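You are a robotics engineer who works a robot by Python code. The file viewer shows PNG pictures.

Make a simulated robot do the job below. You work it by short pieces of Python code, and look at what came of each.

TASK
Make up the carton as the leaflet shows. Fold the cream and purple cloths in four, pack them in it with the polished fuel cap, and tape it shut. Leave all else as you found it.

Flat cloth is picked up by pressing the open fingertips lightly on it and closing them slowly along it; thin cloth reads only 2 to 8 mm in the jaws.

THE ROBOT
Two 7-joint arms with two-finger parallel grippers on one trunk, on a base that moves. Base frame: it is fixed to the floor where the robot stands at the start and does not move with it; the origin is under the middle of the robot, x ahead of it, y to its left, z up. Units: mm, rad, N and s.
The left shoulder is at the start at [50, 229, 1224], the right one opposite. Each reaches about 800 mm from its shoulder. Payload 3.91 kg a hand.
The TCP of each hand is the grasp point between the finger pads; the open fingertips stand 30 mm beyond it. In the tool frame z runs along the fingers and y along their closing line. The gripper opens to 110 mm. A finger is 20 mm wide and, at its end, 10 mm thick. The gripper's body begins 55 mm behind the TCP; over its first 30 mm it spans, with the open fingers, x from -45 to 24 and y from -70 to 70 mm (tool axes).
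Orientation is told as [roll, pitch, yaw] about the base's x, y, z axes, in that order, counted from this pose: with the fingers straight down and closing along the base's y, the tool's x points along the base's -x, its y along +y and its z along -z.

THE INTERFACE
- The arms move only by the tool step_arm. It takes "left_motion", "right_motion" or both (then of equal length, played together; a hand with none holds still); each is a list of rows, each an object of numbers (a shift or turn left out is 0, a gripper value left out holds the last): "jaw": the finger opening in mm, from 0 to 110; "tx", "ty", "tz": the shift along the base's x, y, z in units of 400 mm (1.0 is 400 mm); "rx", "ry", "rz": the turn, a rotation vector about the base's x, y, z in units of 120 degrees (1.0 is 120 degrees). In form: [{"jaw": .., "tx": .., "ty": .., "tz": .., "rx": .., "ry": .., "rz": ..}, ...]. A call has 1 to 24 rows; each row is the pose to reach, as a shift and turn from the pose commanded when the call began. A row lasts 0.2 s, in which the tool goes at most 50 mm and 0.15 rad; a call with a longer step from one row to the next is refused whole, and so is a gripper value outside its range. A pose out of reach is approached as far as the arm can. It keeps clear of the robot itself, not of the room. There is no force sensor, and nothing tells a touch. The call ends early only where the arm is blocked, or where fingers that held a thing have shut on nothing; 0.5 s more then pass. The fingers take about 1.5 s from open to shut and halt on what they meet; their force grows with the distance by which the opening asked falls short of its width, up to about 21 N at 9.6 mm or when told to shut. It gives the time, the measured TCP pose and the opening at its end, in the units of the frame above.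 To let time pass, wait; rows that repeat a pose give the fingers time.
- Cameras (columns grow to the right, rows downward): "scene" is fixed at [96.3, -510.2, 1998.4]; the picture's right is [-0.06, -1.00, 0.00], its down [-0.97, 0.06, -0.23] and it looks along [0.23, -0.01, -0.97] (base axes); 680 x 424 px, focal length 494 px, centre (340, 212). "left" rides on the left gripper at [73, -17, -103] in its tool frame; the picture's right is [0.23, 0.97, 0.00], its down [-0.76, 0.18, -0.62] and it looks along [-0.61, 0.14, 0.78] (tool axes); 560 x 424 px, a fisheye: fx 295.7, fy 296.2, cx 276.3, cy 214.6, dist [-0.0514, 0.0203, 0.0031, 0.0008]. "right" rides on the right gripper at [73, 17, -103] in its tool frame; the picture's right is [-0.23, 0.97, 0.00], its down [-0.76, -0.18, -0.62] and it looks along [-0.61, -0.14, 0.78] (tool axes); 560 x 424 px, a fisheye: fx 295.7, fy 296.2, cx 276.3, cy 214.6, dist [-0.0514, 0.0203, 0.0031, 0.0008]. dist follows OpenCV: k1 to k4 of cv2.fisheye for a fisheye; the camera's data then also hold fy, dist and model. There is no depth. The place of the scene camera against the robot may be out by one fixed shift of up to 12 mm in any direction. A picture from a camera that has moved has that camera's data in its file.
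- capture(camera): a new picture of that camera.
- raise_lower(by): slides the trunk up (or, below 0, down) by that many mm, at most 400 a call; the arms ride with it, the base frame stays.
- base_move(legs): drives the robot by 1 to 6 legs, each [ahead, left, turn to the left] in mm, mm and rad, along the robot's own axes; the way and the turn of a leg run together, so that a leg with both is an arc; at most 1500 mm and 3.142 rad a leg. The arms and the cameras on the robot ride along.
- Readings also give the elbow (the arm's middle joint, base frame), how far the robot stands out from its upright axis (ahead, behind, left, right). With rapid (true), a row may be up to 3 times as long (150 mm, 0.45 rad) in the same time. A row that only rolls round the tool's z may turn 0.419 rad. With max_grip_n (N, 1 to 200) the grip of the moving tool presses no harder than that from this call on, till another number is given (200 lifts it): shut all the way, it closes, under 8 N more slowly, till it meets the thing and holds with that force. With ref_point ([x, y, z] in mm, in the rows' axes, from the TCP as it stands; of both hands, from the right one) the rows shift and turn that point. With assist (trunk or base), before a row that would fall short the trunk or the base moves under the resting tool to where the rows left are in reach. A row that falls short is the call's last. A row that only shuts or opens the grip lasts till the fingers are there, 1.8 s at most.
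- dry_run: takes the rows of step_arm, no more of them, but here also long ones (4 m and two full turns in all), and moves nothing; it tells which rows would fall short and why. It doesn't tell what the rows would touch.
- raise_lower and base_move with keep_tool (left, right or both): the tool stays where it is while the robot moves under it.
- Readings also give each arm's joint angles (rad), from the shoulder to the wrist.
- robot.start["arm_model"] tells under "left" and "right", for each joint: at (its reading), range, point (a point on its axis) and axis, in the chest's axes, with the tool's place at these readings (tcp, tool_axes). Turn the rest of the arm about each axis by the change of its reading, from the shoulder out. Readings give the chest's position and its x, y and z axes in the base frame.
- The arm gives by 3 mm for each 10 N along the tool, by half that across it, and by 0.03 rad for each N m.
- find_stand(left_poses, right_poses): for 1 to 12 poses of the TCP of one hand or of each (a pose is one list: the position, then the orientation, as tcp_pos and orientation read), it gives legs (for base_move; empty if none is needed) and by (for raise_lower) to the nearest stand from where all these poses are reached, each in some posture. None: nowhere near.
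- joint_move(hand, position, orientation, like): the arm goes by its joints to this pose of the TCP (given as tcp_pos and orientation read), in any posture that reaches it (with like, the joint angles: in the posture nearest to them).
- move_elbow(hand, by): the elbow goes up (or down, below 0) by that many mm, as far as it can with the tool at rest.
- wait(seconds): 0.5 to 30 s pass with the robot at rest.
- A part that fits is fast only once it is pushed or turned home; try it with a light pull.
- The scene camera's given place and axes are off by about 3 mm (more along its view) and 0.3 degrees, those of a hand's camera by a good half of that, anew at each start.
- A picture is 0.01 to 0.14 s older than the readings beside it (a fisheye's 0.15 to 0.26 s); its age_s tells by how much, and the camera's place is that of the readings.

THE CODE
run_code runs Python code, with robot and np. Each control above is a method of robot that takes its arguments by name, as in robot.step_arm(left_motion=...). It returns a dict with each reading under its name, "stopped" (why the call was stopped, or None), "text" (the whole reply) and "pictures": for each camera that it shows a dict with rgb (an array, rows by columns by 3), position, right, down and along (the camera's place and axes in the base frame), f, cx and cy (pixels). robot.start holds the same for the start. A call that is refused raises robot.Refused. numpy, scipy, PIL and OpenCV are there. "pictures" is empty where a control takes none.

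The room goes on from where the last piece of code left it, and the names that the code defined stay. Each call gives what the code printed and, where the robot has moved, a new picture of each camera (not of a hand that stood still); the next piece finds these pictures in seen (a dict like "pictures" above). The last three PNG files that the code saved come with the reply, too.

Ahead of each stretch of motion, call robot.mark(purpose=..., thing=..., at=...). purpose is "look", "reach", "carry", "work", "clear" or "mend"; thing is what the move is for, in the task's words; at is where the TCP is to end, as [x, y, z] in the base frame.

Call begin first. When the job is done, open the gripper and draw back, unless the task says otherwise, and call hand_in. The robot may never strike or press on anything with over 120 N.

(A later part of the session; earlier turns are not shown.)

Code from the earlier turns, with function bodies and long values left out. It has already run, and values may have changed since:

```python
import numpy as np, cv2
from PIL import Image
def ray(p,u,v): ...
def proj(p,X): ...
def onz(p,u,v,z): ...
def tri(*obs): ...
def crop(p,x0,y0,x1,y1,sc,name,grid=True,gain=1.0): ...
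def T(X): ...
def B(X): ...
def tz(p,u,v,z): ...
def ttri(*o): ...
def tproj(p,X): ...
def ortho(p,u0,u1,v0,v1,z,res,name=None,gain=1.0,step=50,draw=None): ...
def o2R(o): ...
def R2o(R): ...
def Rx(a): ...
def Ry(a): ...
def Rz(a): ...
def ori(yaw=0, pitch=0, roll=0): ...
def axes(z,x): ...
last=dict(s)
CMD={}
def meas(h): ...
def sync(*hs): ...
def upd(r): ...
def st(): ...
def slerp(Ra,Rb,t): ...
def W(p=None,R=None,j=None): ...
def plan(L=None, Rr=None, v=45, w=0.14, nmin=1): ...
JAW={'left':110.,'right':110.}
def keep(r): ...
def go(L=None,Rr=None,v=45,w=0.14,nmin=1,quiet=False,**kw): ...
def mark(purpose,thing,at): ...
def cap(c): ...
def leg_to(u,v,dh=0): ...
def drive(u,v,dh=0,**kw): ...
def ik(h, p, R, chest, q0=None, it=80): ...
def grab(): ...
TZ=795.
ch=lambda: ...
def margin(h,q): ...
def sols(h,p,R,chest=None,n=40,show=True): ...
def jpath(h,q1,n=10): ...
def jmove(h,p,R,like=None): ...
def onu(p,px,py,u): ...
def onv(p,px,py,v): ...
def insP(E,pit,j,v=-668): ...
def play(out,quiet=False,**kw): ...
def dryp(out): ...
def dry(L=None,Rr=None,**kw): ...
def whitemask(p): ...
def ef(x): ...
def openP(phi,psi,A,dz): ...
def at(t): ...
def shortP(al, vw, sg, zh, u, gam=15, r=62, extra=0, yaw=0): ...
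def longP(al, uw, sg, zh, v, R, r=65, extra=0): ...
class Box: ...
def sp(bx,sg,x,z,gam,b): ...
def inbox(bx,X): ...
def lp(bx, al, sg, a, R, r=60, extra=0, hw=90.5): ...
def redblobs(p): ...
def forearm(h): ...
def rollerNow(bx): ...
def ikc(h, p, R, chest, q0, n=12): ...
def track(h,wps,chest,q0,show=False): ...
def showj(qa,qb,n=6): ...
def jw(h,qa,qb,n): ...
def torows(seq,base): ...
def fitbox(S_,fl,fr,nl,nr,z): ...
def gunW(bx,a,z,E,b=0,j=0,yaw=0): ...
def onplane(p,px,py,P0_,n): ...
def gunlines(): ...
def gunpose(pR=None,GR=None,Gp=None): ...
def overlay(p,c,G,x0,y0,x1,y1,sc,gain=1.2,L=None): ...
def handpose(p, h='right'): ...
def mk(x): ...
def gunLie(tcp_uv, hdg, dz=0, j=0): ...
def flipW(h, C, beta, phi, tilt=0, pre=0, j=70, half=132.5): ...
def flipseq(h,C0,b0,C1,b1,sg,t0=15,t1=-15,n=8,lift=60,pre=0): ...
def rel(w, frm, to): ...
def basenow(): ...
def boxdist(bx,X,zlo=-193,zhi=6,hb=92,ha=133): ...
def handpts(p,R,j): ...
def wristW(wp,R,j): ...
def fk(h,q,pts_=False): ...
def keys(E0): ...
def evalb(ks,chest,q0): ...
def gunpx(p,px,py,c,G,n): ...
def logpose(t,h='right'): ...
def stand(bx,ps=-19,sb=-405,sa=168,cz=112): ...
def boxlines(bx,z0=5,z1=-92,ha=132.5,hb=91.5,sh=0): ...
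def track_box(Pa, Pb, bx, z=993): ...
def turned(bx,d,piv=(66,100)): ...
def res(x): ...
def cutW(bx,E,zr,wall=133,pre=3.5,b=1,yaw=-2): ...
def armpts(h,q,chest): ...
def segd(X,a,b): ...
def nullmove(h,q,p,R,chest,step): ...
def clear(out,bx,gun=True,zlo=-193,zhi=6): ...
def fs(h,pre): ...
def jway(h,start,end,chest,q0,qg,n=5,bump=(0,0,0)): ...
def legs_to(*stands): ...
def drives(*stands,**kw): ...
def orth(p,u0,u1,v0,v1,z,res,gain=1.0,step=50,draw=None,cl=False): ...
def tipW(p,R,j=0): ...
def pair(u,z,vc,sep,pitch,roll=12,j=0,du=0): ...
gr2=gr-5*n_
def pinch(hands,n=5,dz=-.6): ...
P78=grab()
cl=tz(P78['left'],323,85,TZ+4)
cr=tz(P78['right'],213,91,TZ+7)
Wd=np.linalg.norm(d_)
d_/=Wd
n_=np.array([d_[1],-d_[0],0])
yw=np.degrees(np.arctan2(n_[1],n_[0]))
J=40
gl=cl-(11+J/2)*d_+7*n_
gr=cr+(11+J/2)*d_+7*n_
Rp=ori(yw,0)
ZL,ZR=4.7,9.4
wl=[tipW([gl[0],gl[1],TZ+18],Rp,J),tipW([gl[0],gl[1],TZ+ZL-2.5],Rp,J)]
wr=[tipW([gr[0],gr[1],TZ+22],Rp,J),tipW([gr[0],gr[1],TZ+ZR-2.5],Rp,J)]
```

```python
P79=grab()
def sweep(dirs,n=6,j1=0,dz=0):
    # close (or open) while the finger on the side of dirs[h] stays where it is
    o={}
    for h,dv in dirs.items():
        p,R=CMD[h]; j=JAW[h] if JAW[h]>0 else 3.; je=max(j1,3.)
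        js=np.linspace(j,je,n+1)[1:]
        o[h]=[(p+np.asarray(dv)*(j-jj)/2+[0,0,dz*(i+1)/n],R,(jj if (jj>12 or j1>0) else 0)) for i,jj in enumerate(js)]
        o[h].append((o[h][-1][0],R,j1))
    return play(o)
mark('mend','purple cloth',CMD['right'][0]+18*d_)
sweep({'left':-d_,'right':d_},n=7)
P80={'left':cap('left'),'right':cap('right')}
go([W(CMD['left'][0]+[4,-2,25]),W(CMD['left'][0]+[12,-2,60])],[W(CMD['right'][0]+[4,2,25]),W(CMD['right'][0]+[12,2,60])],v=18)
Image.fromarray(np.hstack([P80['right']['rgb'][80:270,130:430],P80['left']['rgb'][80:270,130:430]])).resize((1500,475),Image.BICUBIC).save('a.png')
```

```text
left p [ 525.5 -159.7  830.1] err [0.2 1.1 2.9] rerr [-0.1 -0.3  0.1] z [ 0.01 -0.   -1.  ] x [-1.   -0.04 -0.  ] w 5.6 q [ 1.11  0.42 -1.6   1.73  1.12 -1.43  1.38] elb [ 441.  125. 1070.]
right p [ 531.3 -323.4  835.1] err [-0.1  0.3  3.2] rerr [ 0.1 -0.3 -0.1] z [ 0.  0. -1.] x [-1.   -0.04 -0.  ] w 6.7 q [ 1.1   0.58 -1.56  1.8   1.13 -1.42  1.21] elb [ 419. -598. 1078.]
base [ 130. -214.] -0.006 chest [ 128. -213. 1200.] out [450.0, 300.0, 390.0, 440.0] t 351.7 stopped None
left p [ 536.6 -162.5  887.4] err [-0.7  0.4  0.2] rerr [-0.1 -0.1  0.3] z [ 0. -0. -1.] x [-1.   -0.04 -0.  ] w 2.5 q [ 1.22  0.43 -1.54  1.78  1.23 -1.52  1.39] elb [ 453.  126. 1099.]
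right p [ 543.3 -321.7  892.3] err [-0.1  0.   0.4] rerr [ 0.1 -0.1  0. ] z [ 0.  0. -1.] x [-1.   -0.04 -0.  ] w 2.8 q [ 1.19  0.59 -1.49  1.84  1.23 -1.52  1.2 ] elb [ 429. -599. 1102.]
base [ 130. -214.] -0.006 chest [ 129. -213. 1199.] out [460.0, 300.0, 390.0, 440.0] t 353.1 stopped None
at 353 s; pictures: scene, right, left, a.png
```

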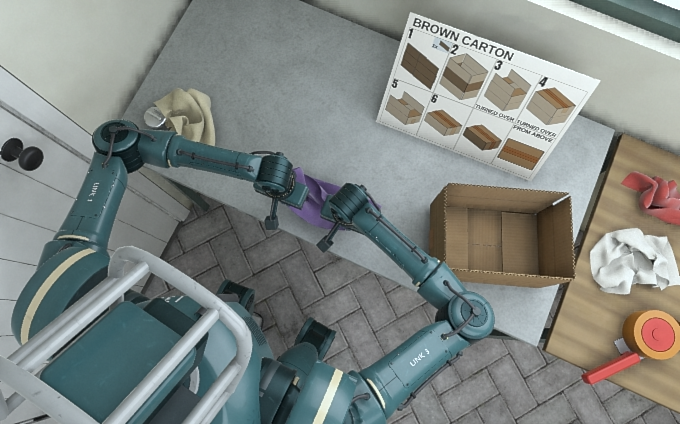

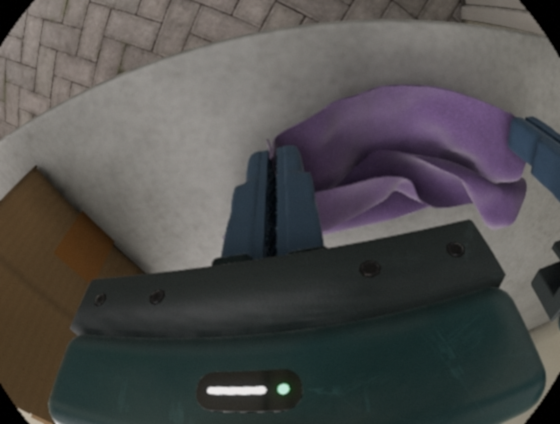

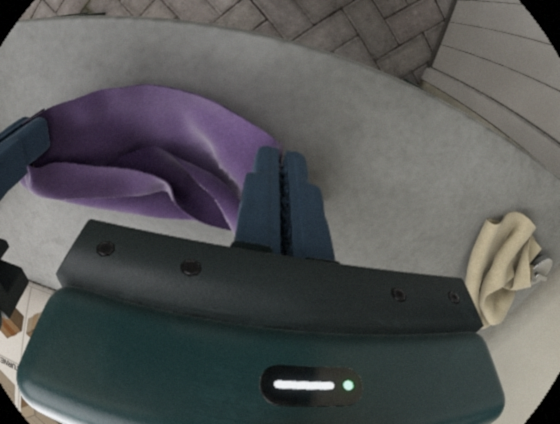

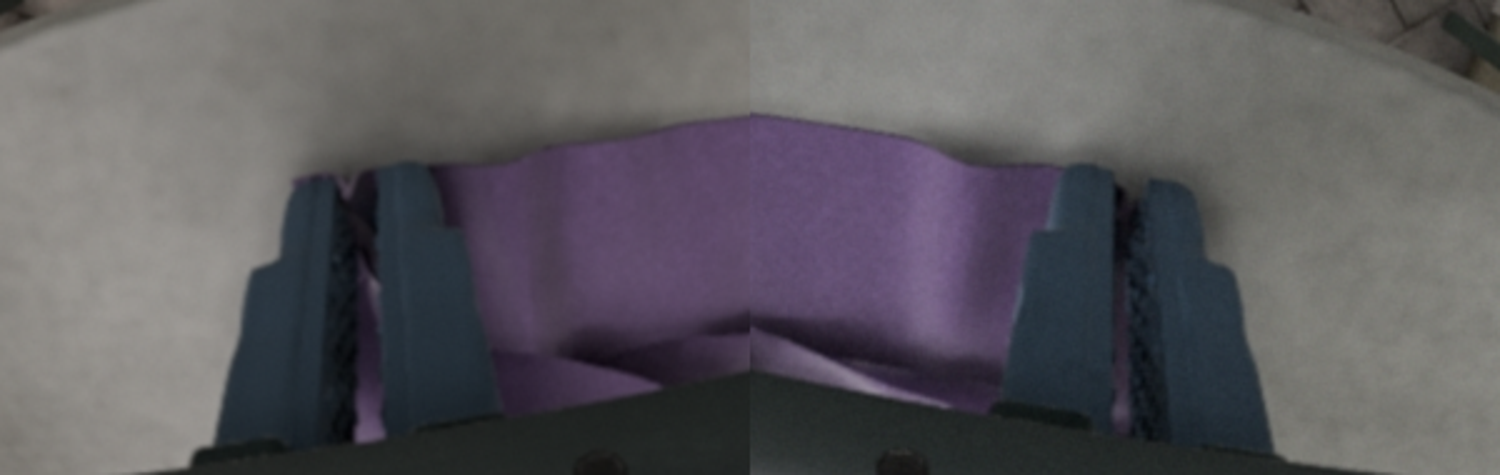

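```python
P81=grab()
def pair2(u,z,vc,sep,pitch,roll=0,j=0,yaw=0,dzr=5):
    d=Rz(yaw)@[0,1,0]; c=np.array([u,vc,TZ+z])
    return tipW(c+d*sep/2,Rz(yaw)@ori(0,pitch,-roll),j),tipW(c-d*sep/2+[0,0,dzr],Rz(yaw)@ori(0,pitch,roll),j)
def go2(path_,**kw): return go([p[0] for p in path_],[p[1] for p in path_],**kw)
def dry2(path_,**kw): return dry([p[0] for p in path_],[p[1] for p in path_],**kw)
path_=[pair2(560,160,-240,168,8,4),pair2(545,260,-236,172,14,6),pair2(490,320,-232,172,20,8)]
if 'every row' in dry2(path_):
    mark('mend','purple cloth',path_[-1][1][0]); go2(path_,v=35)
```

```text
every row is in reach
left p [ 479.9 -141.6 1142.7] err [ 0.1  0.4 -0.2] rerr [ 0.1  0.1 -0.2] z [ 0.34 -0.13 -0.93] x [-0.94 -0.04 -0.34] w 2.5 q [ 1.7   0.59 -1.22  2.26  1.56 -1.74  1.69] elb [ 447.  171. 1239.]
right p [ 479.6 -321.4 1147.6] err [-0.2  0.5 -0.3] rerr [0.1 0.  0. ] z [ 0.34  0.13 -0.93] x [-0.94  0.05 -0.34] w 2.8 q [ 1.66  0.71 -1.14  2.31  1.59 -1.76  1.6 ] elb [ 424. -632. 1227.]
base [ 130. -214.] -0.006 chest [ 130. -213. 1198.] out [380.0, 300.0, 450.0, 480.0] t 355.5 stopped None
at 356 s; pictures: scene, right, left
```

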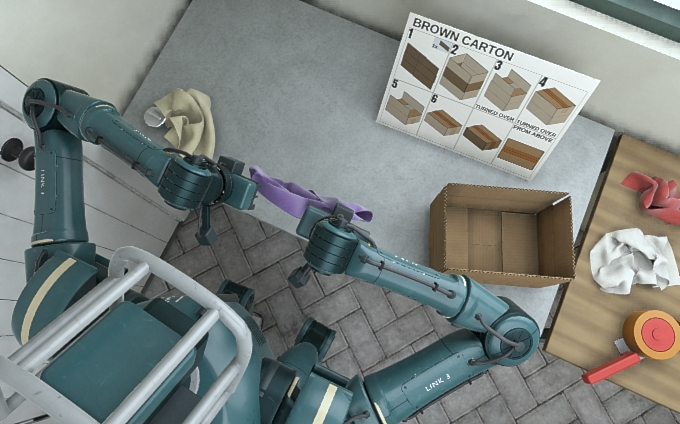

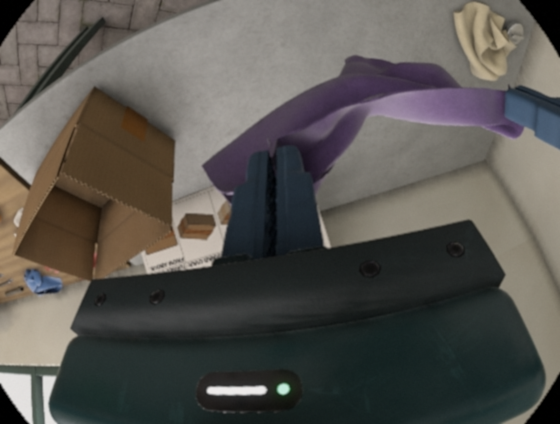

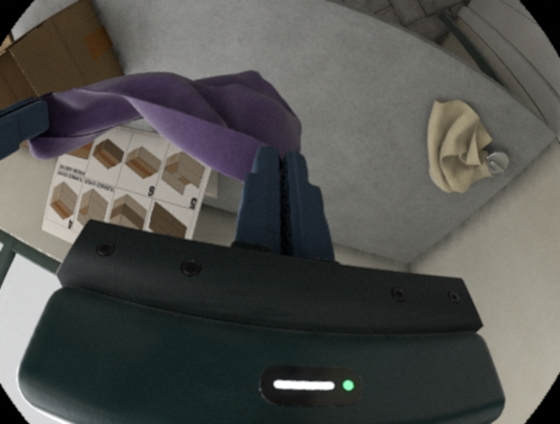

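```python
P82=grab()
crop(P82['scene'],230,145,390,250,7,'a.png',gain=1.2); crop(P82['right'],180,30,560,230,3,'b.png',gain=1.7); crop(P82['left'],0,40,330,220,3,'c.png',gain=1.7)
print(ttri((P82['right'],203,165),(P82['scene'],371,217)), ttri((P82['right'],347,57),(P82['left'],257,71)))
```

```text
(array([ 543.366, -372.841, 1046.004]), array([4.6, 4.6])) (array([ 558.445, -197.347,  915.884]), array([0.1, 0.1]))
at 356 s; pictures: a.png, b.png, c.png
```

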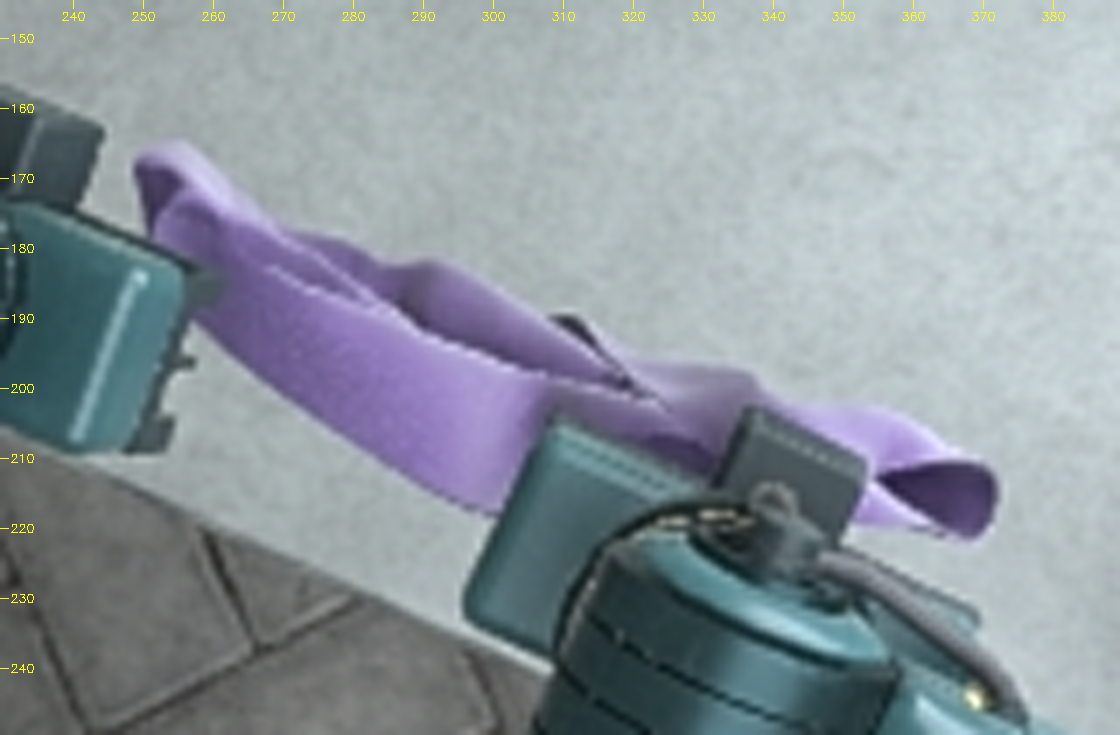

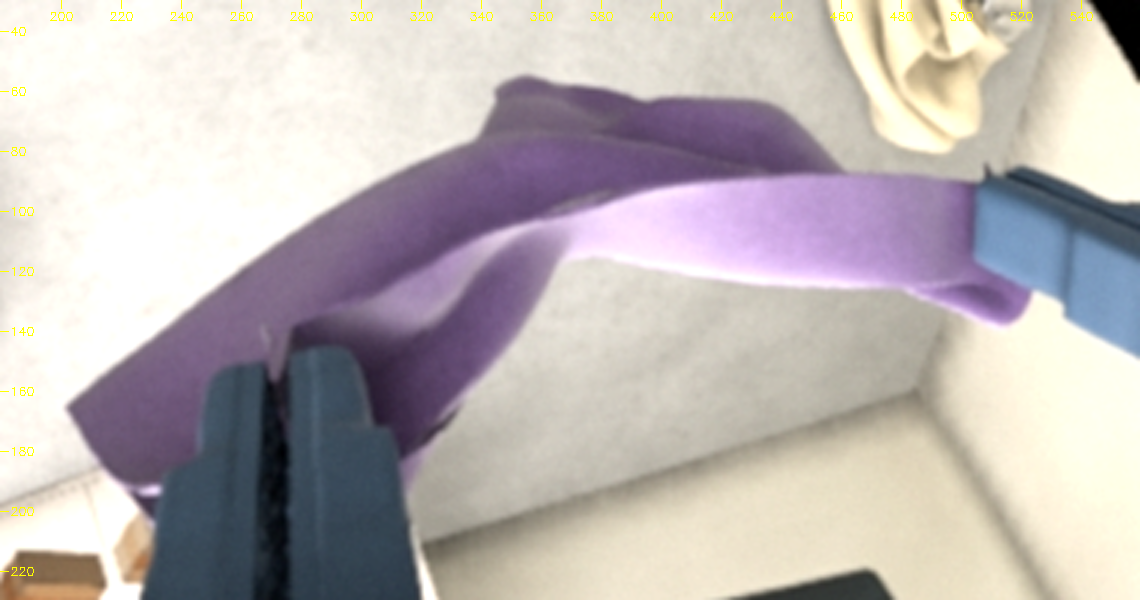

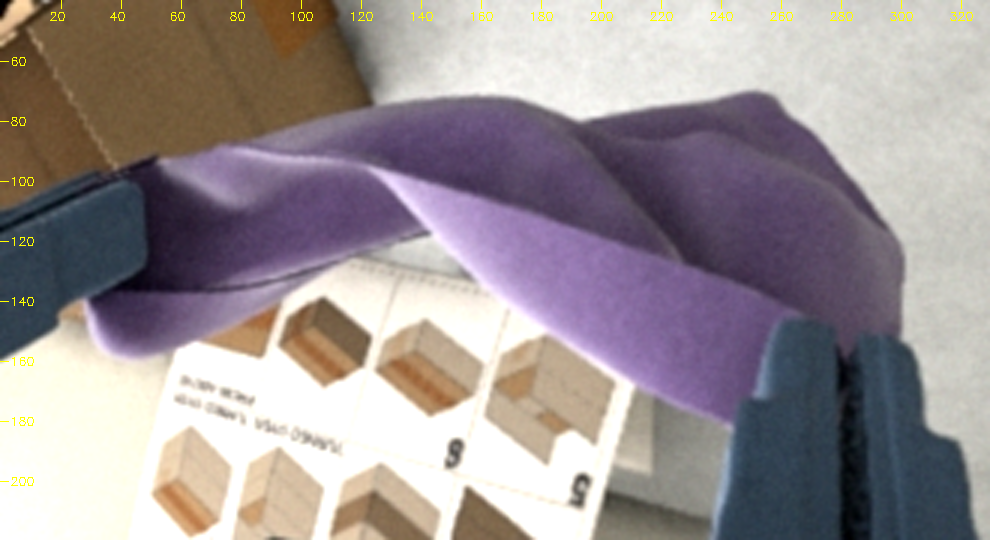

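```python
path_=[pair2(580,250,-236,168,12,5),pair2(600,150,-238,166,8,3),pair2(560,60,-240,164,3),pair2(535,18,-240,162,0),pair2(530,5.5,-240,162,0)]
mark('mend','purple cloth',path_[-1][1][0]); go2(path_,v=[40,35,35,22,8])
p,R=CMD['right']
go(Rr=[W(p+[0,0,.6],R,16),W(p+[0,0,2.5],R,17)],nmin=2)
Rq=cap('right'); crop(Rq,190,110,380,260,6,'a.png',gain=1.9)
```

```text
left p [ 529.1 -159.   830.6] err [-0.9  0.   0.1] rerr [-0.1 -0.4  0.1] z [ 0.01 -0.   -1.  ] x [-1.   -0.   -0.01] w 2.5 q [ 1.16  0.42 -1.64  1.72  1.15 -1.39  1.35] elb [ 446.  124. 1081.]
right p [ 530.2 -320.7  836.1] err [0.2 0.3 0.6] rerr [ 0.2 -0.2  0.1] z [ 0.  0. -1.] x [-1. -0. -0.] w 2.8 q [ 1.12  0.58 -1.58  1.8   1.14 -1.41  1.25] elb [ 421. -596. 1081.]
base [ 130. -214.] -0.006 chest [ 129. -213. 1199.] out [440.0, 300.0, 390.0, 440.0] t 359.2 stopped None
left p [ 529.5 -158.9  830.9] err [-0.5  0.1  0.4] rerr [-0.1 -0.4  0.1] z [ 0.01 -0.   -1.  ] x [-1.   -0.   -0.01] w 2.5 q [ 1.16  0.42 -1.64  1.72  1.15 -1.39  1.35] elb [ 447.  125. 1081.]
right p [ 530.2 -320.7  837.4] err [ 0.2  0.3 -0.6] rerr [-0.   0.3  0.1] z [-0. -0. -1.] x [-1. -0.  0.] w 15.4 q [ 1.12  0.58 -1.57  1.8   1.15 -1.42  1.25] elb [ 422. -596. 1081.]
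base [ 130. -214.] -0.006 chest [ 129. -213. 1199.] out [440.0, 300.0, 390.0, 440.0] t 360.7 stopped None
at 361 s; pictures: scene, right, left, a.png
```

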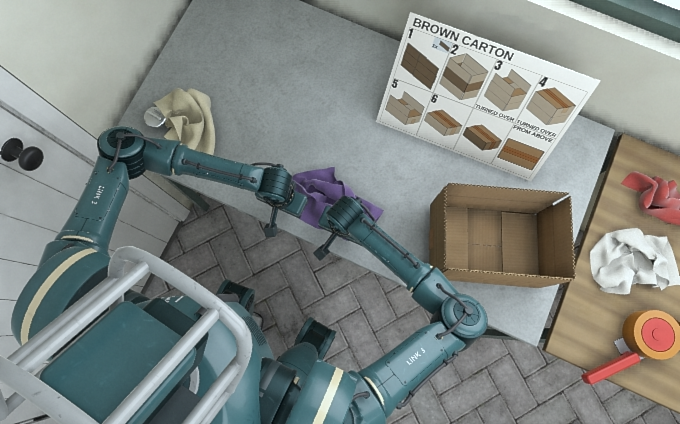

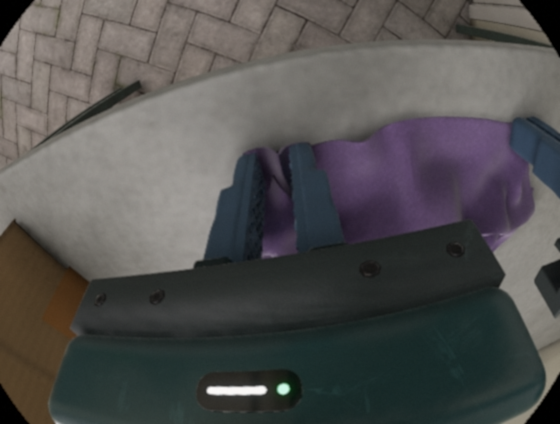

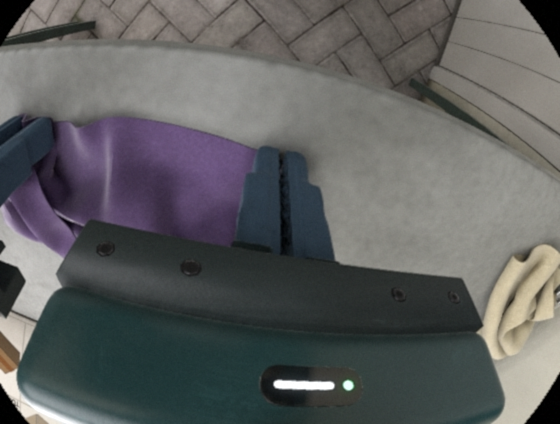

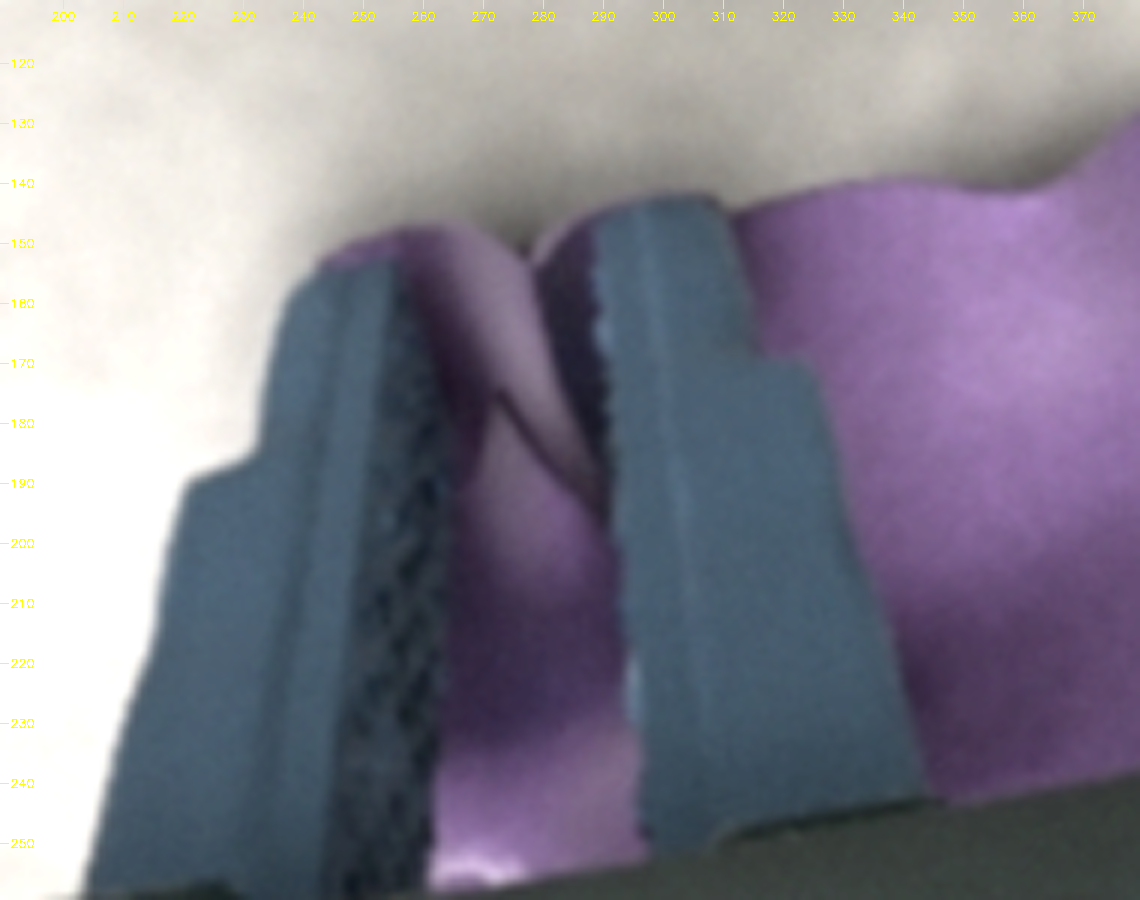

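```python
P83=grab(); p,R=meas('right')
for nm,q in (('FR tip',(273,175)),('ridge apex at edge',(278,154)),('edge outer',(260,147)),('FR edge',(290,193))):
    print(nm,[ (h_,(R.T@(tz(Rq,*q,p[2]-30+h_)-p))[:2].round(1).tolist()) for h_ in(-2,4,10,16)])
for x in(10,-10): print([tproj(Rq,p+R@[x,7.7,30-h_]).round().tolist() for h_ in(0,10,20)])
crop(P83['left'],0,100,140,270,6,'a.png',gain=1.8)
```

```text
FR tip [(-2, [-4.9, -3.3]), (4, [-1.4, -2.4]), (10, [2.0, -1.5]), (16, [5.5, -0.6])]
ridge apex at edge [(-2, [6.6, 2.1]), (4, [9.6, 2.8]), (10, [12.5, 3.4]), (16, [15.5, 4.0])]
edge outer [(-2, [12.6, -5.8]), (4, [15.3, -4.8]), (10, [18.0, -3.8]), (16, [20.6, -2.8])]
FR edge [(-2, [-18.2, 3.1]), (4, [-14.2, 3.7]), (10, [-10.1, 4.3]), (16, [-6.1, 4.9])]
[[288.0, 148.0], [288.0, 157.0], [289.0, 167.0]]
[[295.0, 181.0], [297.0, 192.0], [298.0, 203.0]]
at 361 s; pictures: a.png
```

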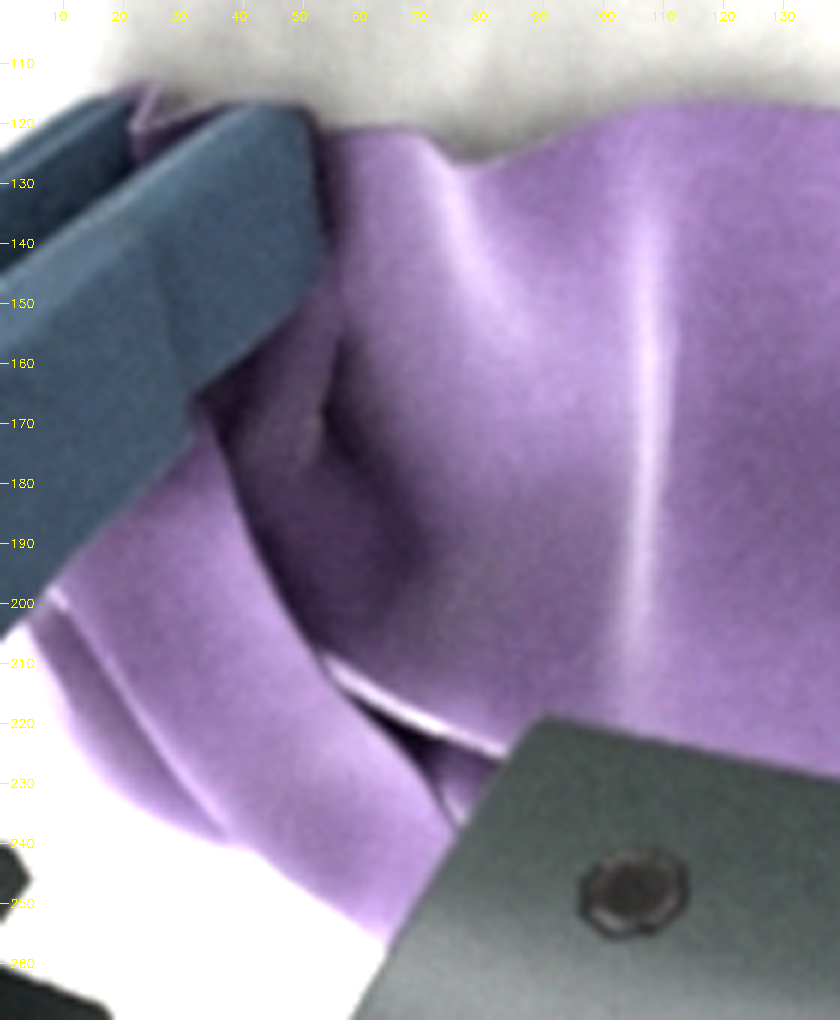

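```python
p,R=CMD['right']
mark('mend','purple cloth',p+[-14,0,-3])
go(Rr=[W(p+[-7,0,.5],R,17),W(p+[-14,1,0],R,17),W(p+[-14,1,-4.5],R,17)],v=8,quiet=True)
Rq=cap('right')
go(Rr=[W(None,None,0)],quiet=True); print(last['right_width'])
Rq2=cap('right')
Image.fromarray(np.hstack([np.clip(q['rgb'][110:260,200:360]*1.9,0,255).astype(np.uint8) for q in(Rq,Rq2)])).resize((1600,750),Image.BICUBIC).save('a.png')
```

```text
2.5
at 363 s; pictures: scene, right, a.png
```

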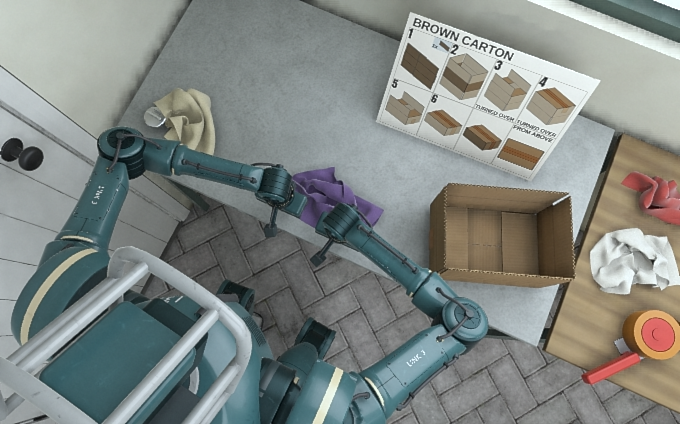

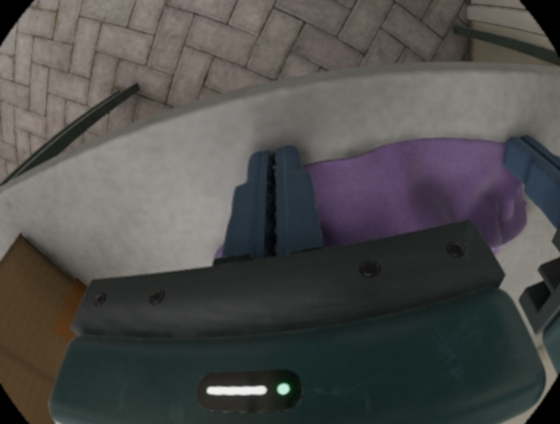

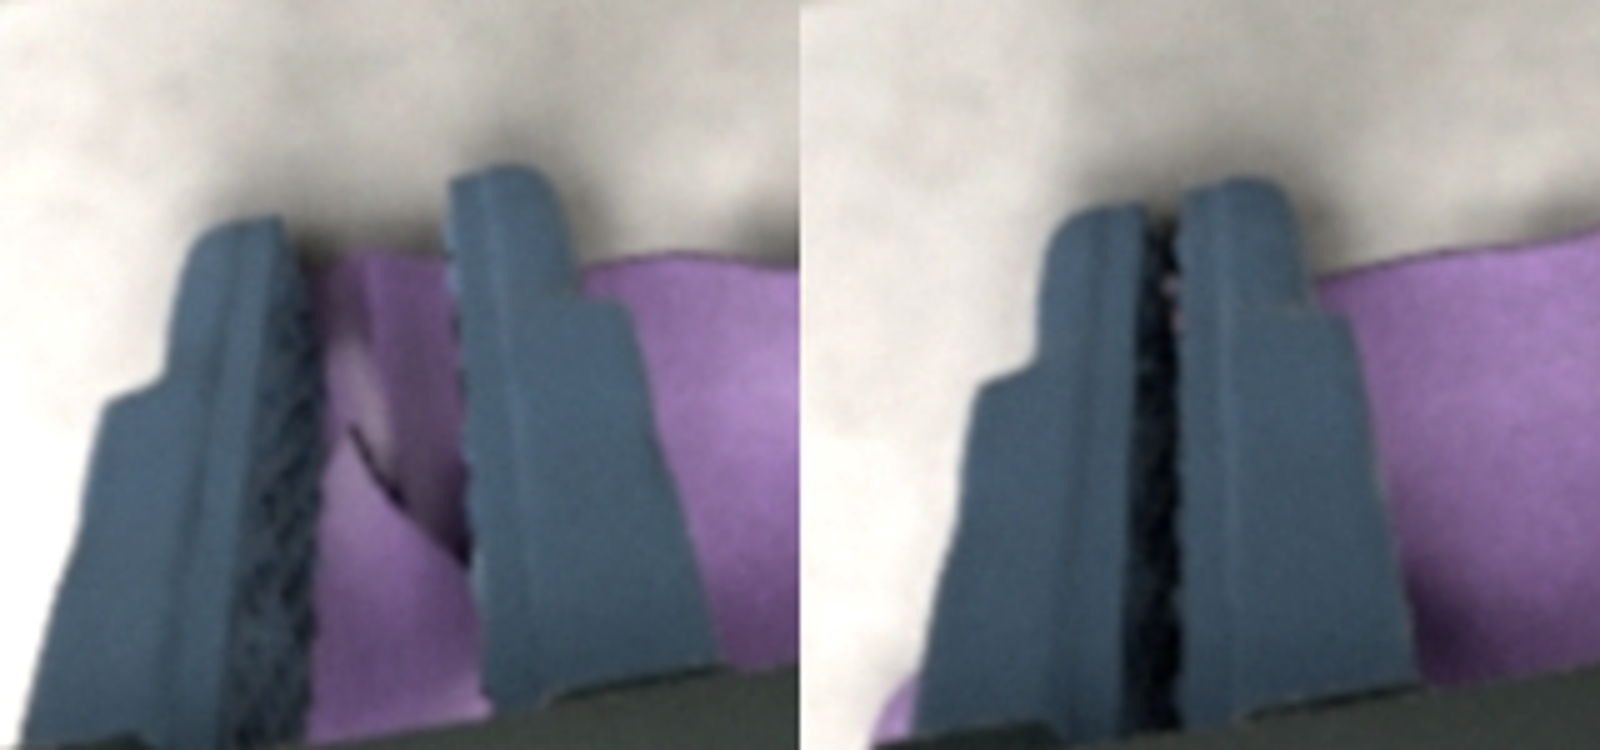

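```python
def pair3(u,z,vc,sep,pitch,roll=0,j=0,yaw=0):
    a,b=pair2(u,z,vc,sep,pitch,roll,j,yaw); return a,W(b[0]+10*b[1][:,0],b[1],j)
path_=[pair3(535,40,-240,162,0),pair3(555,160,-240,166,8,4),pair3(545,260,-236,170,14,6),pair3(490,320,-232,172,18,8)]
mark('mend','purple cloth',path_[-1][1][0]); go2(path_,v=[20,35,35,35])
```

```text
left p [ 480.5 -141.2 1143.3] err [-0.3  0.8  0. ] rerr [ 0.1 -0.1  0.3] z [ 0.31 -0.13 -0.94] x [-0.95 -0.05 -0.31] w 2.5 q [ 1.68  0.58 -1.2   2.24  1.58 -1.75  1.68] elb [ 447.  170. 1236.]
right p [ 470.8 -321.3 1145. ] err [-0.4  0.3 -0.2] rerr [-0.3 -0.  -0.3] z [ 0.31  0.13 -0.94] x [-0.95  0.05 -0.31] w 2.5 q [ 1.64  0.7  -1.13  2.31  1.62 -1.78  1.62] elb [ 426. -629. 1225.]
base [ 130. -214.] -0.006 chest [ 129. -213. 1199.] out [380.0, 300.0, 450.0, 480.0] t 365.7 stopped None
at 366 s; pictures: scene, right, left
```

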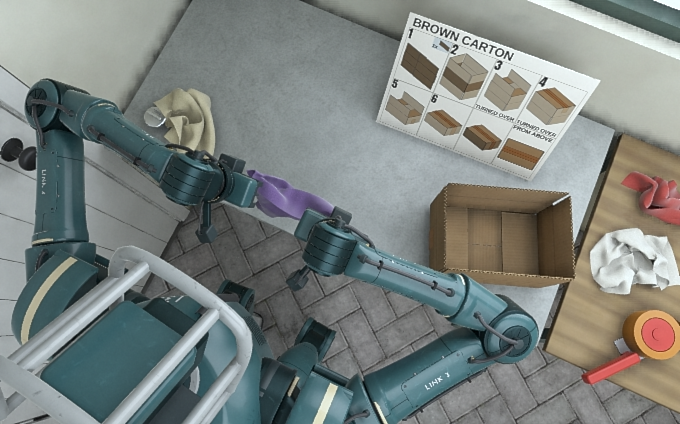

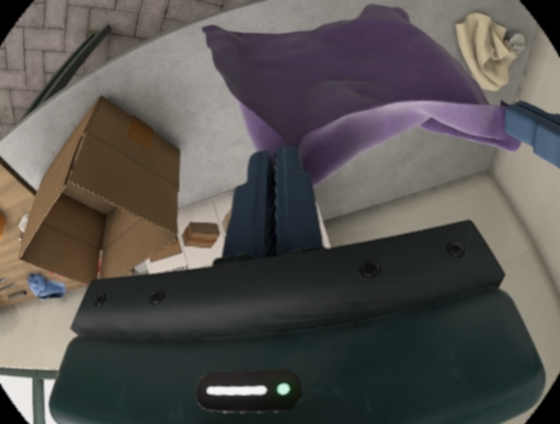

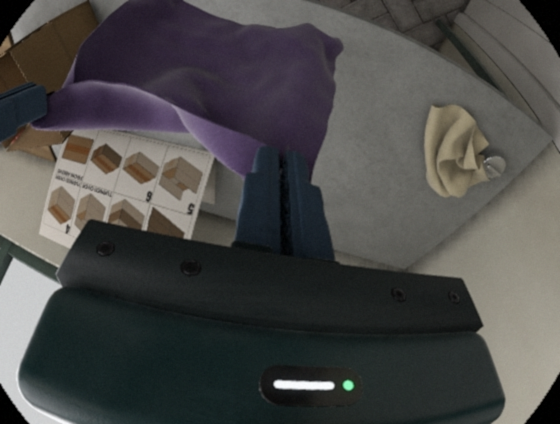

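```python
P84=grab()
print(ttri((P84['left'],343,46),(P84['right'],408,15)),ttri((P84['left'],312,24),(P84['right'],372,5)))
print([onplane(P84['right'],203,27,[u,0,0],np.array([1.,0,0])).round() for u in(470,490,510)])
path_=[pair3(450,300,-230,180,14,8),pair3(455,225,-230,186,8,8),pair3(530,215,-230,186,2,8),pair3(620,175,-230,186,-5,8),pair3(705,135,-230,186,-8,8)]
if 'every row' in dry2(path_):
    mark('work','purple cloth',path_[-1][1][0]); go2(path_,v=[30,30,22,24,24])
    ortho(cap('scene'),470,830,-420,-30,TZ+2,0.35,'a.png',gain=1.2)
```

```text
(array([ 489.792, -114.799,  915.667]), array([2.3, 2.3])) (array([ 481.057, -153.098,  895.276]), array([0.4, 0.4]))
[array([ 470., -354.,  855.]), array([ 490., -362.,  782.]), array([ 510., -370.,  708.])]
every row is in reach
left p [ 708.4 -132.3  959.9] err [-0.8  0.5  0.5] rerr [ 0.1 -0.1  0.2] z [-0.14 -0.14 -0.98] x [-0.99  0.02  0.14] w 2.5 q [ 1.4   0.21 -1.38  0.87  1.54 -1.6   0.64] elb [ 483.   59. 1150.]
right p [ 699.3 -326.9  965.4] err [ 0.   0.4 -0.4] rerr [ 0.2 -0.  -0.3] z [-0.14  0.14 -0.98] x [-0.99 -0.01  0.14] w 2.5 q [ 1.37  0.31 -1.34  0.99  1.52 -1.63  0.65] elb [ 475. -518. 1145.]
base [ 130. -214.] -0.006 chest [ 129. -213. 1200.] out [660.0, 300.0, 340.0, 370.0] t 374.2 stopped None
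at 374 s; pictures: scene, right, left, a.png
```

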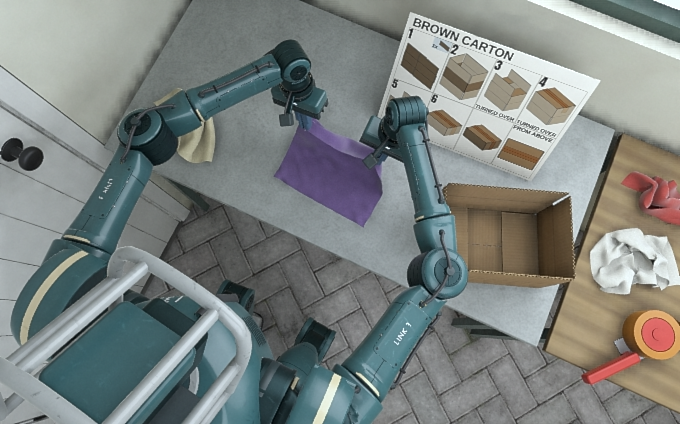

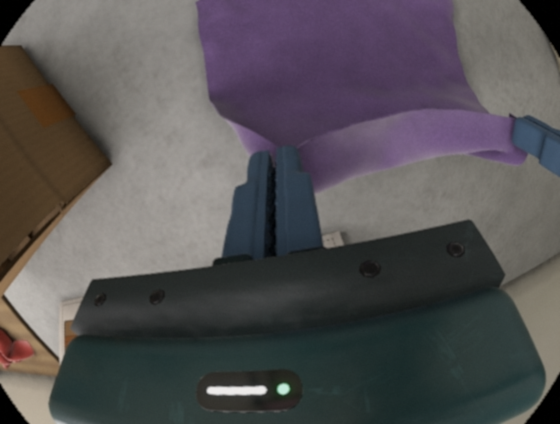

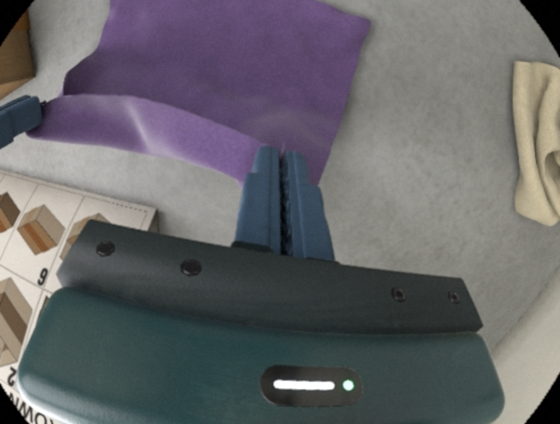

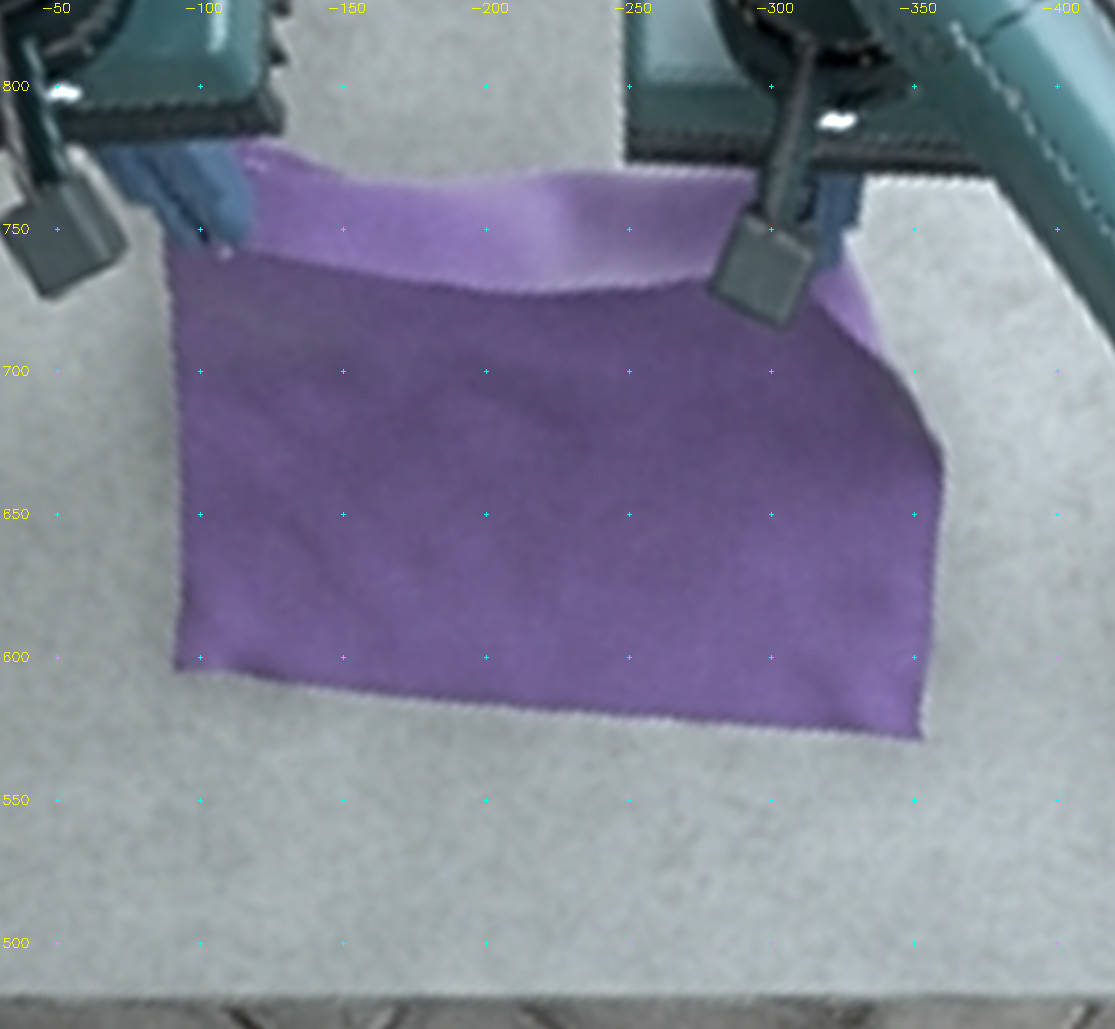

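```python
P85=grab()
path_=[pair3(668,116,-228,188,0,6,yaw=-2),pair3(630,86,-225,188,5,4,yaw=-4),pair3(604,48,-223,188,6,2,yaw=-5.2),pair3(592,16,-223,188,2,0,yaw=-5.2)]
mark('work','purple cloth',path_[-1][1][0]); go2(path_,v=20)
Pq={'left':cap('left'),'right':cap('right'),'scene':cap('scene')}
Image.fromarray(np.hstack([np.clip(q['rgb'][60:270,100:460]*1.6,0,255).astype(np.uint8) for q in(Pq['right'],Pq['left'])])).resize((1800,525),Image.BICUBIC).save('a.png')
ortho(Pq['scene'],520,780,-420,-30,TZ+4,0.35,'b.png',gain=1.2)
```

```text
left p [ 598.5 -129.   841.7] err [-0.9  0.3  0.7] rerr [-0.3 -0.3  0.1] z [ 0.04 -0.01 -1.  ] x [-1.    0.09 -0.04] w 2.5 q [ 1.2   0.44 -1.59  1.53  1.2  -1.36  1.05] elb [ 449.  130. 1093.]
right p [ 572.  -315.   845.4] err [-0.5  0.6 -0.2] rerr [-0. -0. -0.] z [ 0.03 -0.   -1.  ] x [-1.    0.09 -0.03] w 2.5 q [ 1.16  0.52 -1.56  1.67  1.16 -1.41  1.27] elb [ 435. -579. 1089.]
base [ 130. -214.] -0.006 chest [ 129. -213. 1199.] out [510.0, 300.0, 400.0, 420.0] t 377.0 stopped None
at 377 s; pictures: scene, right, left, a.png, b.png
```

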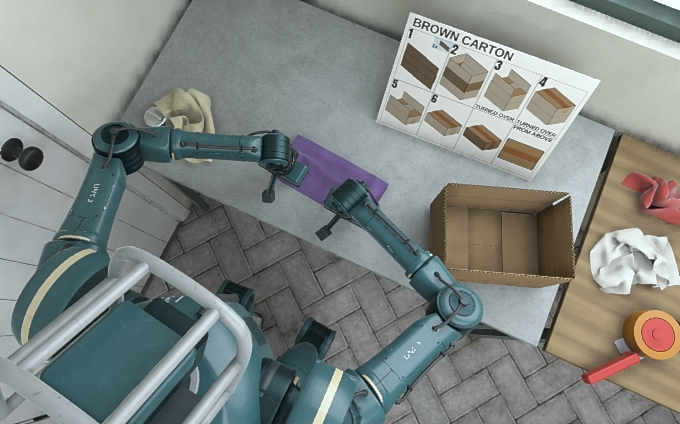

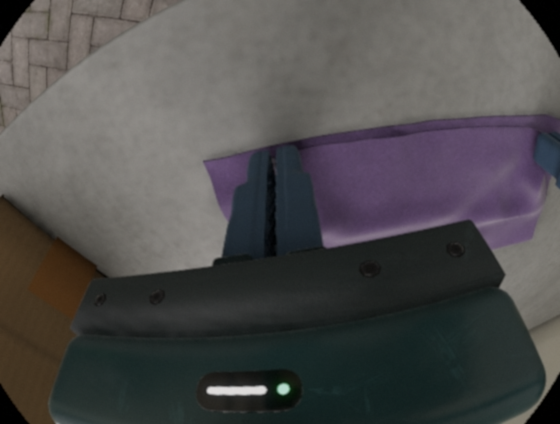

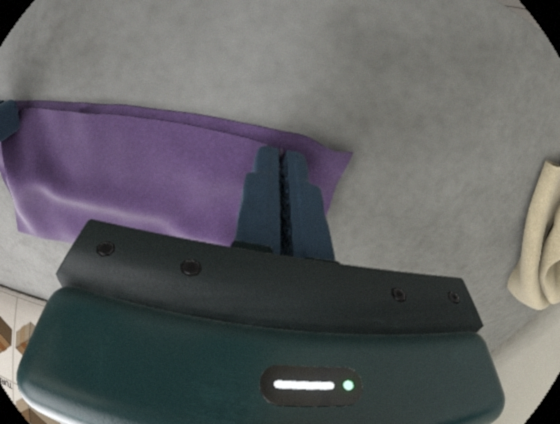

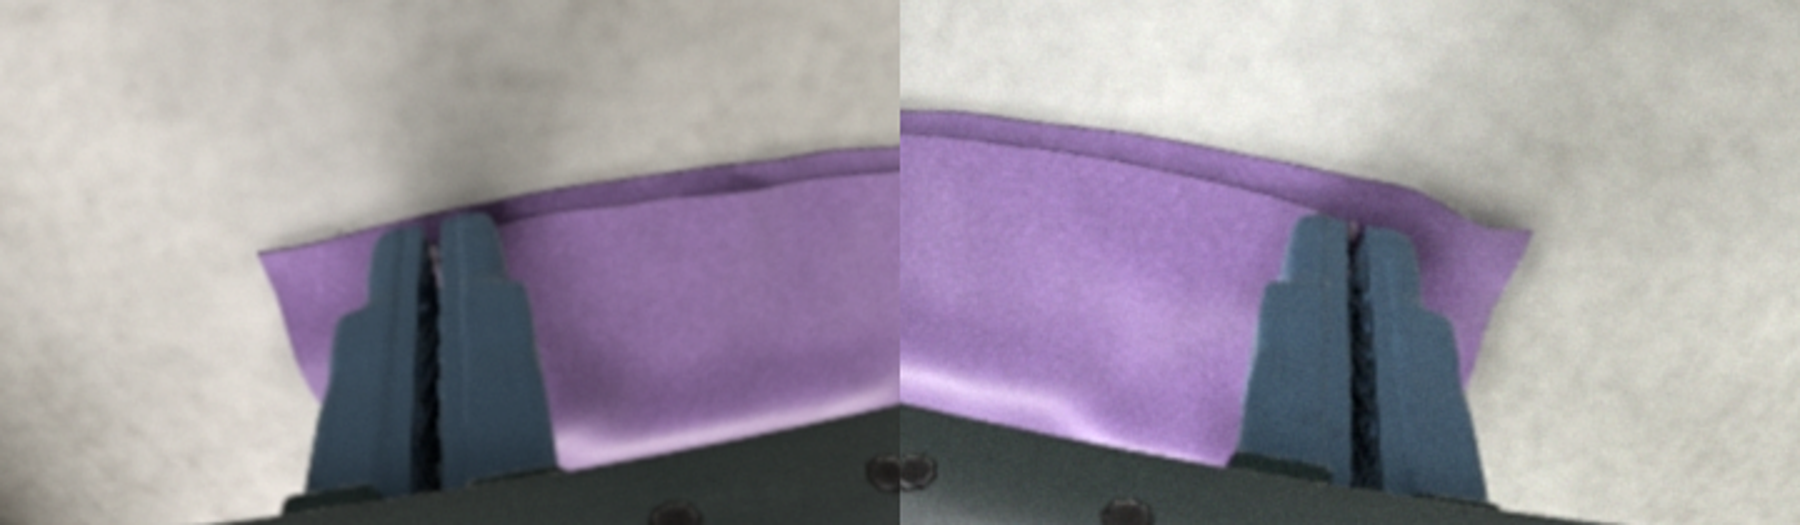

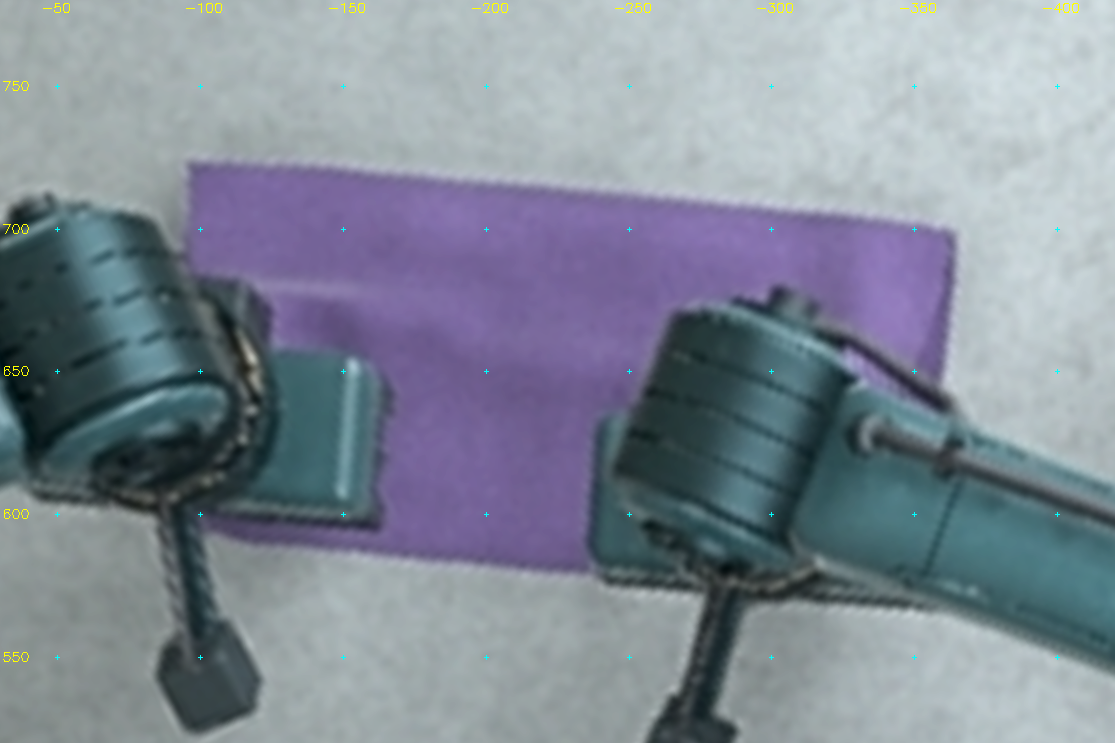

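```python
P86=grab()
pp=pair3(591,5.3,-223,188,0,0,yaw=-5.2); dd=Rz(-5.2)@[0,1,0]
mark('work','purple cloth',pp[1][0]); go2([pp],v=6)
sweep({'left':-dd,'right':dd},n=6,j1=32)
mark('clear','purple cloth',CMD['right'][0]+[-20,-50,110])
go([W(CMD['left'][0]+[0,0,20]),W(CMD['left'][0]+[25,45,90],ori(-30,5,-5))],[W(CMD['right'][0]+[0,0,20]),W(CMD['right'][0]+[-35,-55,120],ori(10,10,8))],v=[15,35])
ortho(cap('scene'),520,780,-420,-30,TZ+4,0.35,'b.png',gain=1.2)
```

```text
left p [ 599.6 -128.9  831.5] err [0.1 0.5 1.2] rerr [-0.2 -0.1  0.2] z [ 0. -0. -1.] x [-1.    0.09 -0.  ] w 2.5 q [ 1.18  0.42 -1.59  1.48  1.23 -1.36  1.01] elb [ 450.  123. 1088.]
right p [ 572.2 -315.3  836.5] err [-0.3  0.4  1.2] rerr [ 0.2 -0.3  0.1] z [ 0.01  0.   -1.  ] x [-1.    0.09 -0.  ] w 2.5 q [ 1.15  0.51 -1.56  1.63  1.18 -1.4   1.24] elb [ 434. -577. 1084.]
base [ 130. -214.] -0.006 chest [ 129. -213. 1199.] out [510.0, 300.0, 400.0, 420.0] t 377.8 stopped None
left p [ 600.  -114.8  831.6] err [-0.8  0.1  1.3] rerr [-0.1 -0.1  0.2] z [ 0. -0. -1.] x [-1.    0.09 -0.  ] w 31.9 q [ 1.19  0.46 -1.6   1.5   1.24 -1.35  1.  ] elb [ 447.  134. 1093.]
right p [ 571.3 -328.9  836.2] err [0.1 1.3 0.9] rerr [ 0.3 -0.1  0.2] z [ 0.  0. -1.] x [-1.    0.09 -0.  ] w 31.9 q [ 1.14  0.55 -1.56  1.65  1.19 -1.39  1.22] elb [ 428. -588. 1086.]
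base [ 130. -214.] -0.006 chest [ 129. -213. 1199.] out [520.0, 300.0, 410.0, 430.0] t 379.4 stopped None
left p [625.2 -69.6 921. ] err [-0.6  0.3  0.7] rerr [ 0.  -0.1 -0.1] z [ 0.09 -0.09 -0.99] x [-0.86  0.49 -0.12] w 32.2 q [ 1.34  0.66 -1.54  1.65  1.35 -1.36  0.49] elb [ 432.  188. 1141.]
right p [ 536.3 -384.2  955.5] err [0.1 0.9 0.2] rerr [ 0.2 -0.1  0.2] z [ 0.17  0.14 -0.97] x [-0.97 -0.15 -0.2 ] w 31.6 q [ 1.28  0.94 -1.44  2.13  1.26 -1.38  1.02] elb [ 370. -681. 1144.]
base [ 130. -214.] -0.006 chest [ 129. -213. 1199.] out [540.0, 300.0, 460.0, 530.0] t 381.4 stopped None
at 381 s; pictures: scene, right, left, b.png
```

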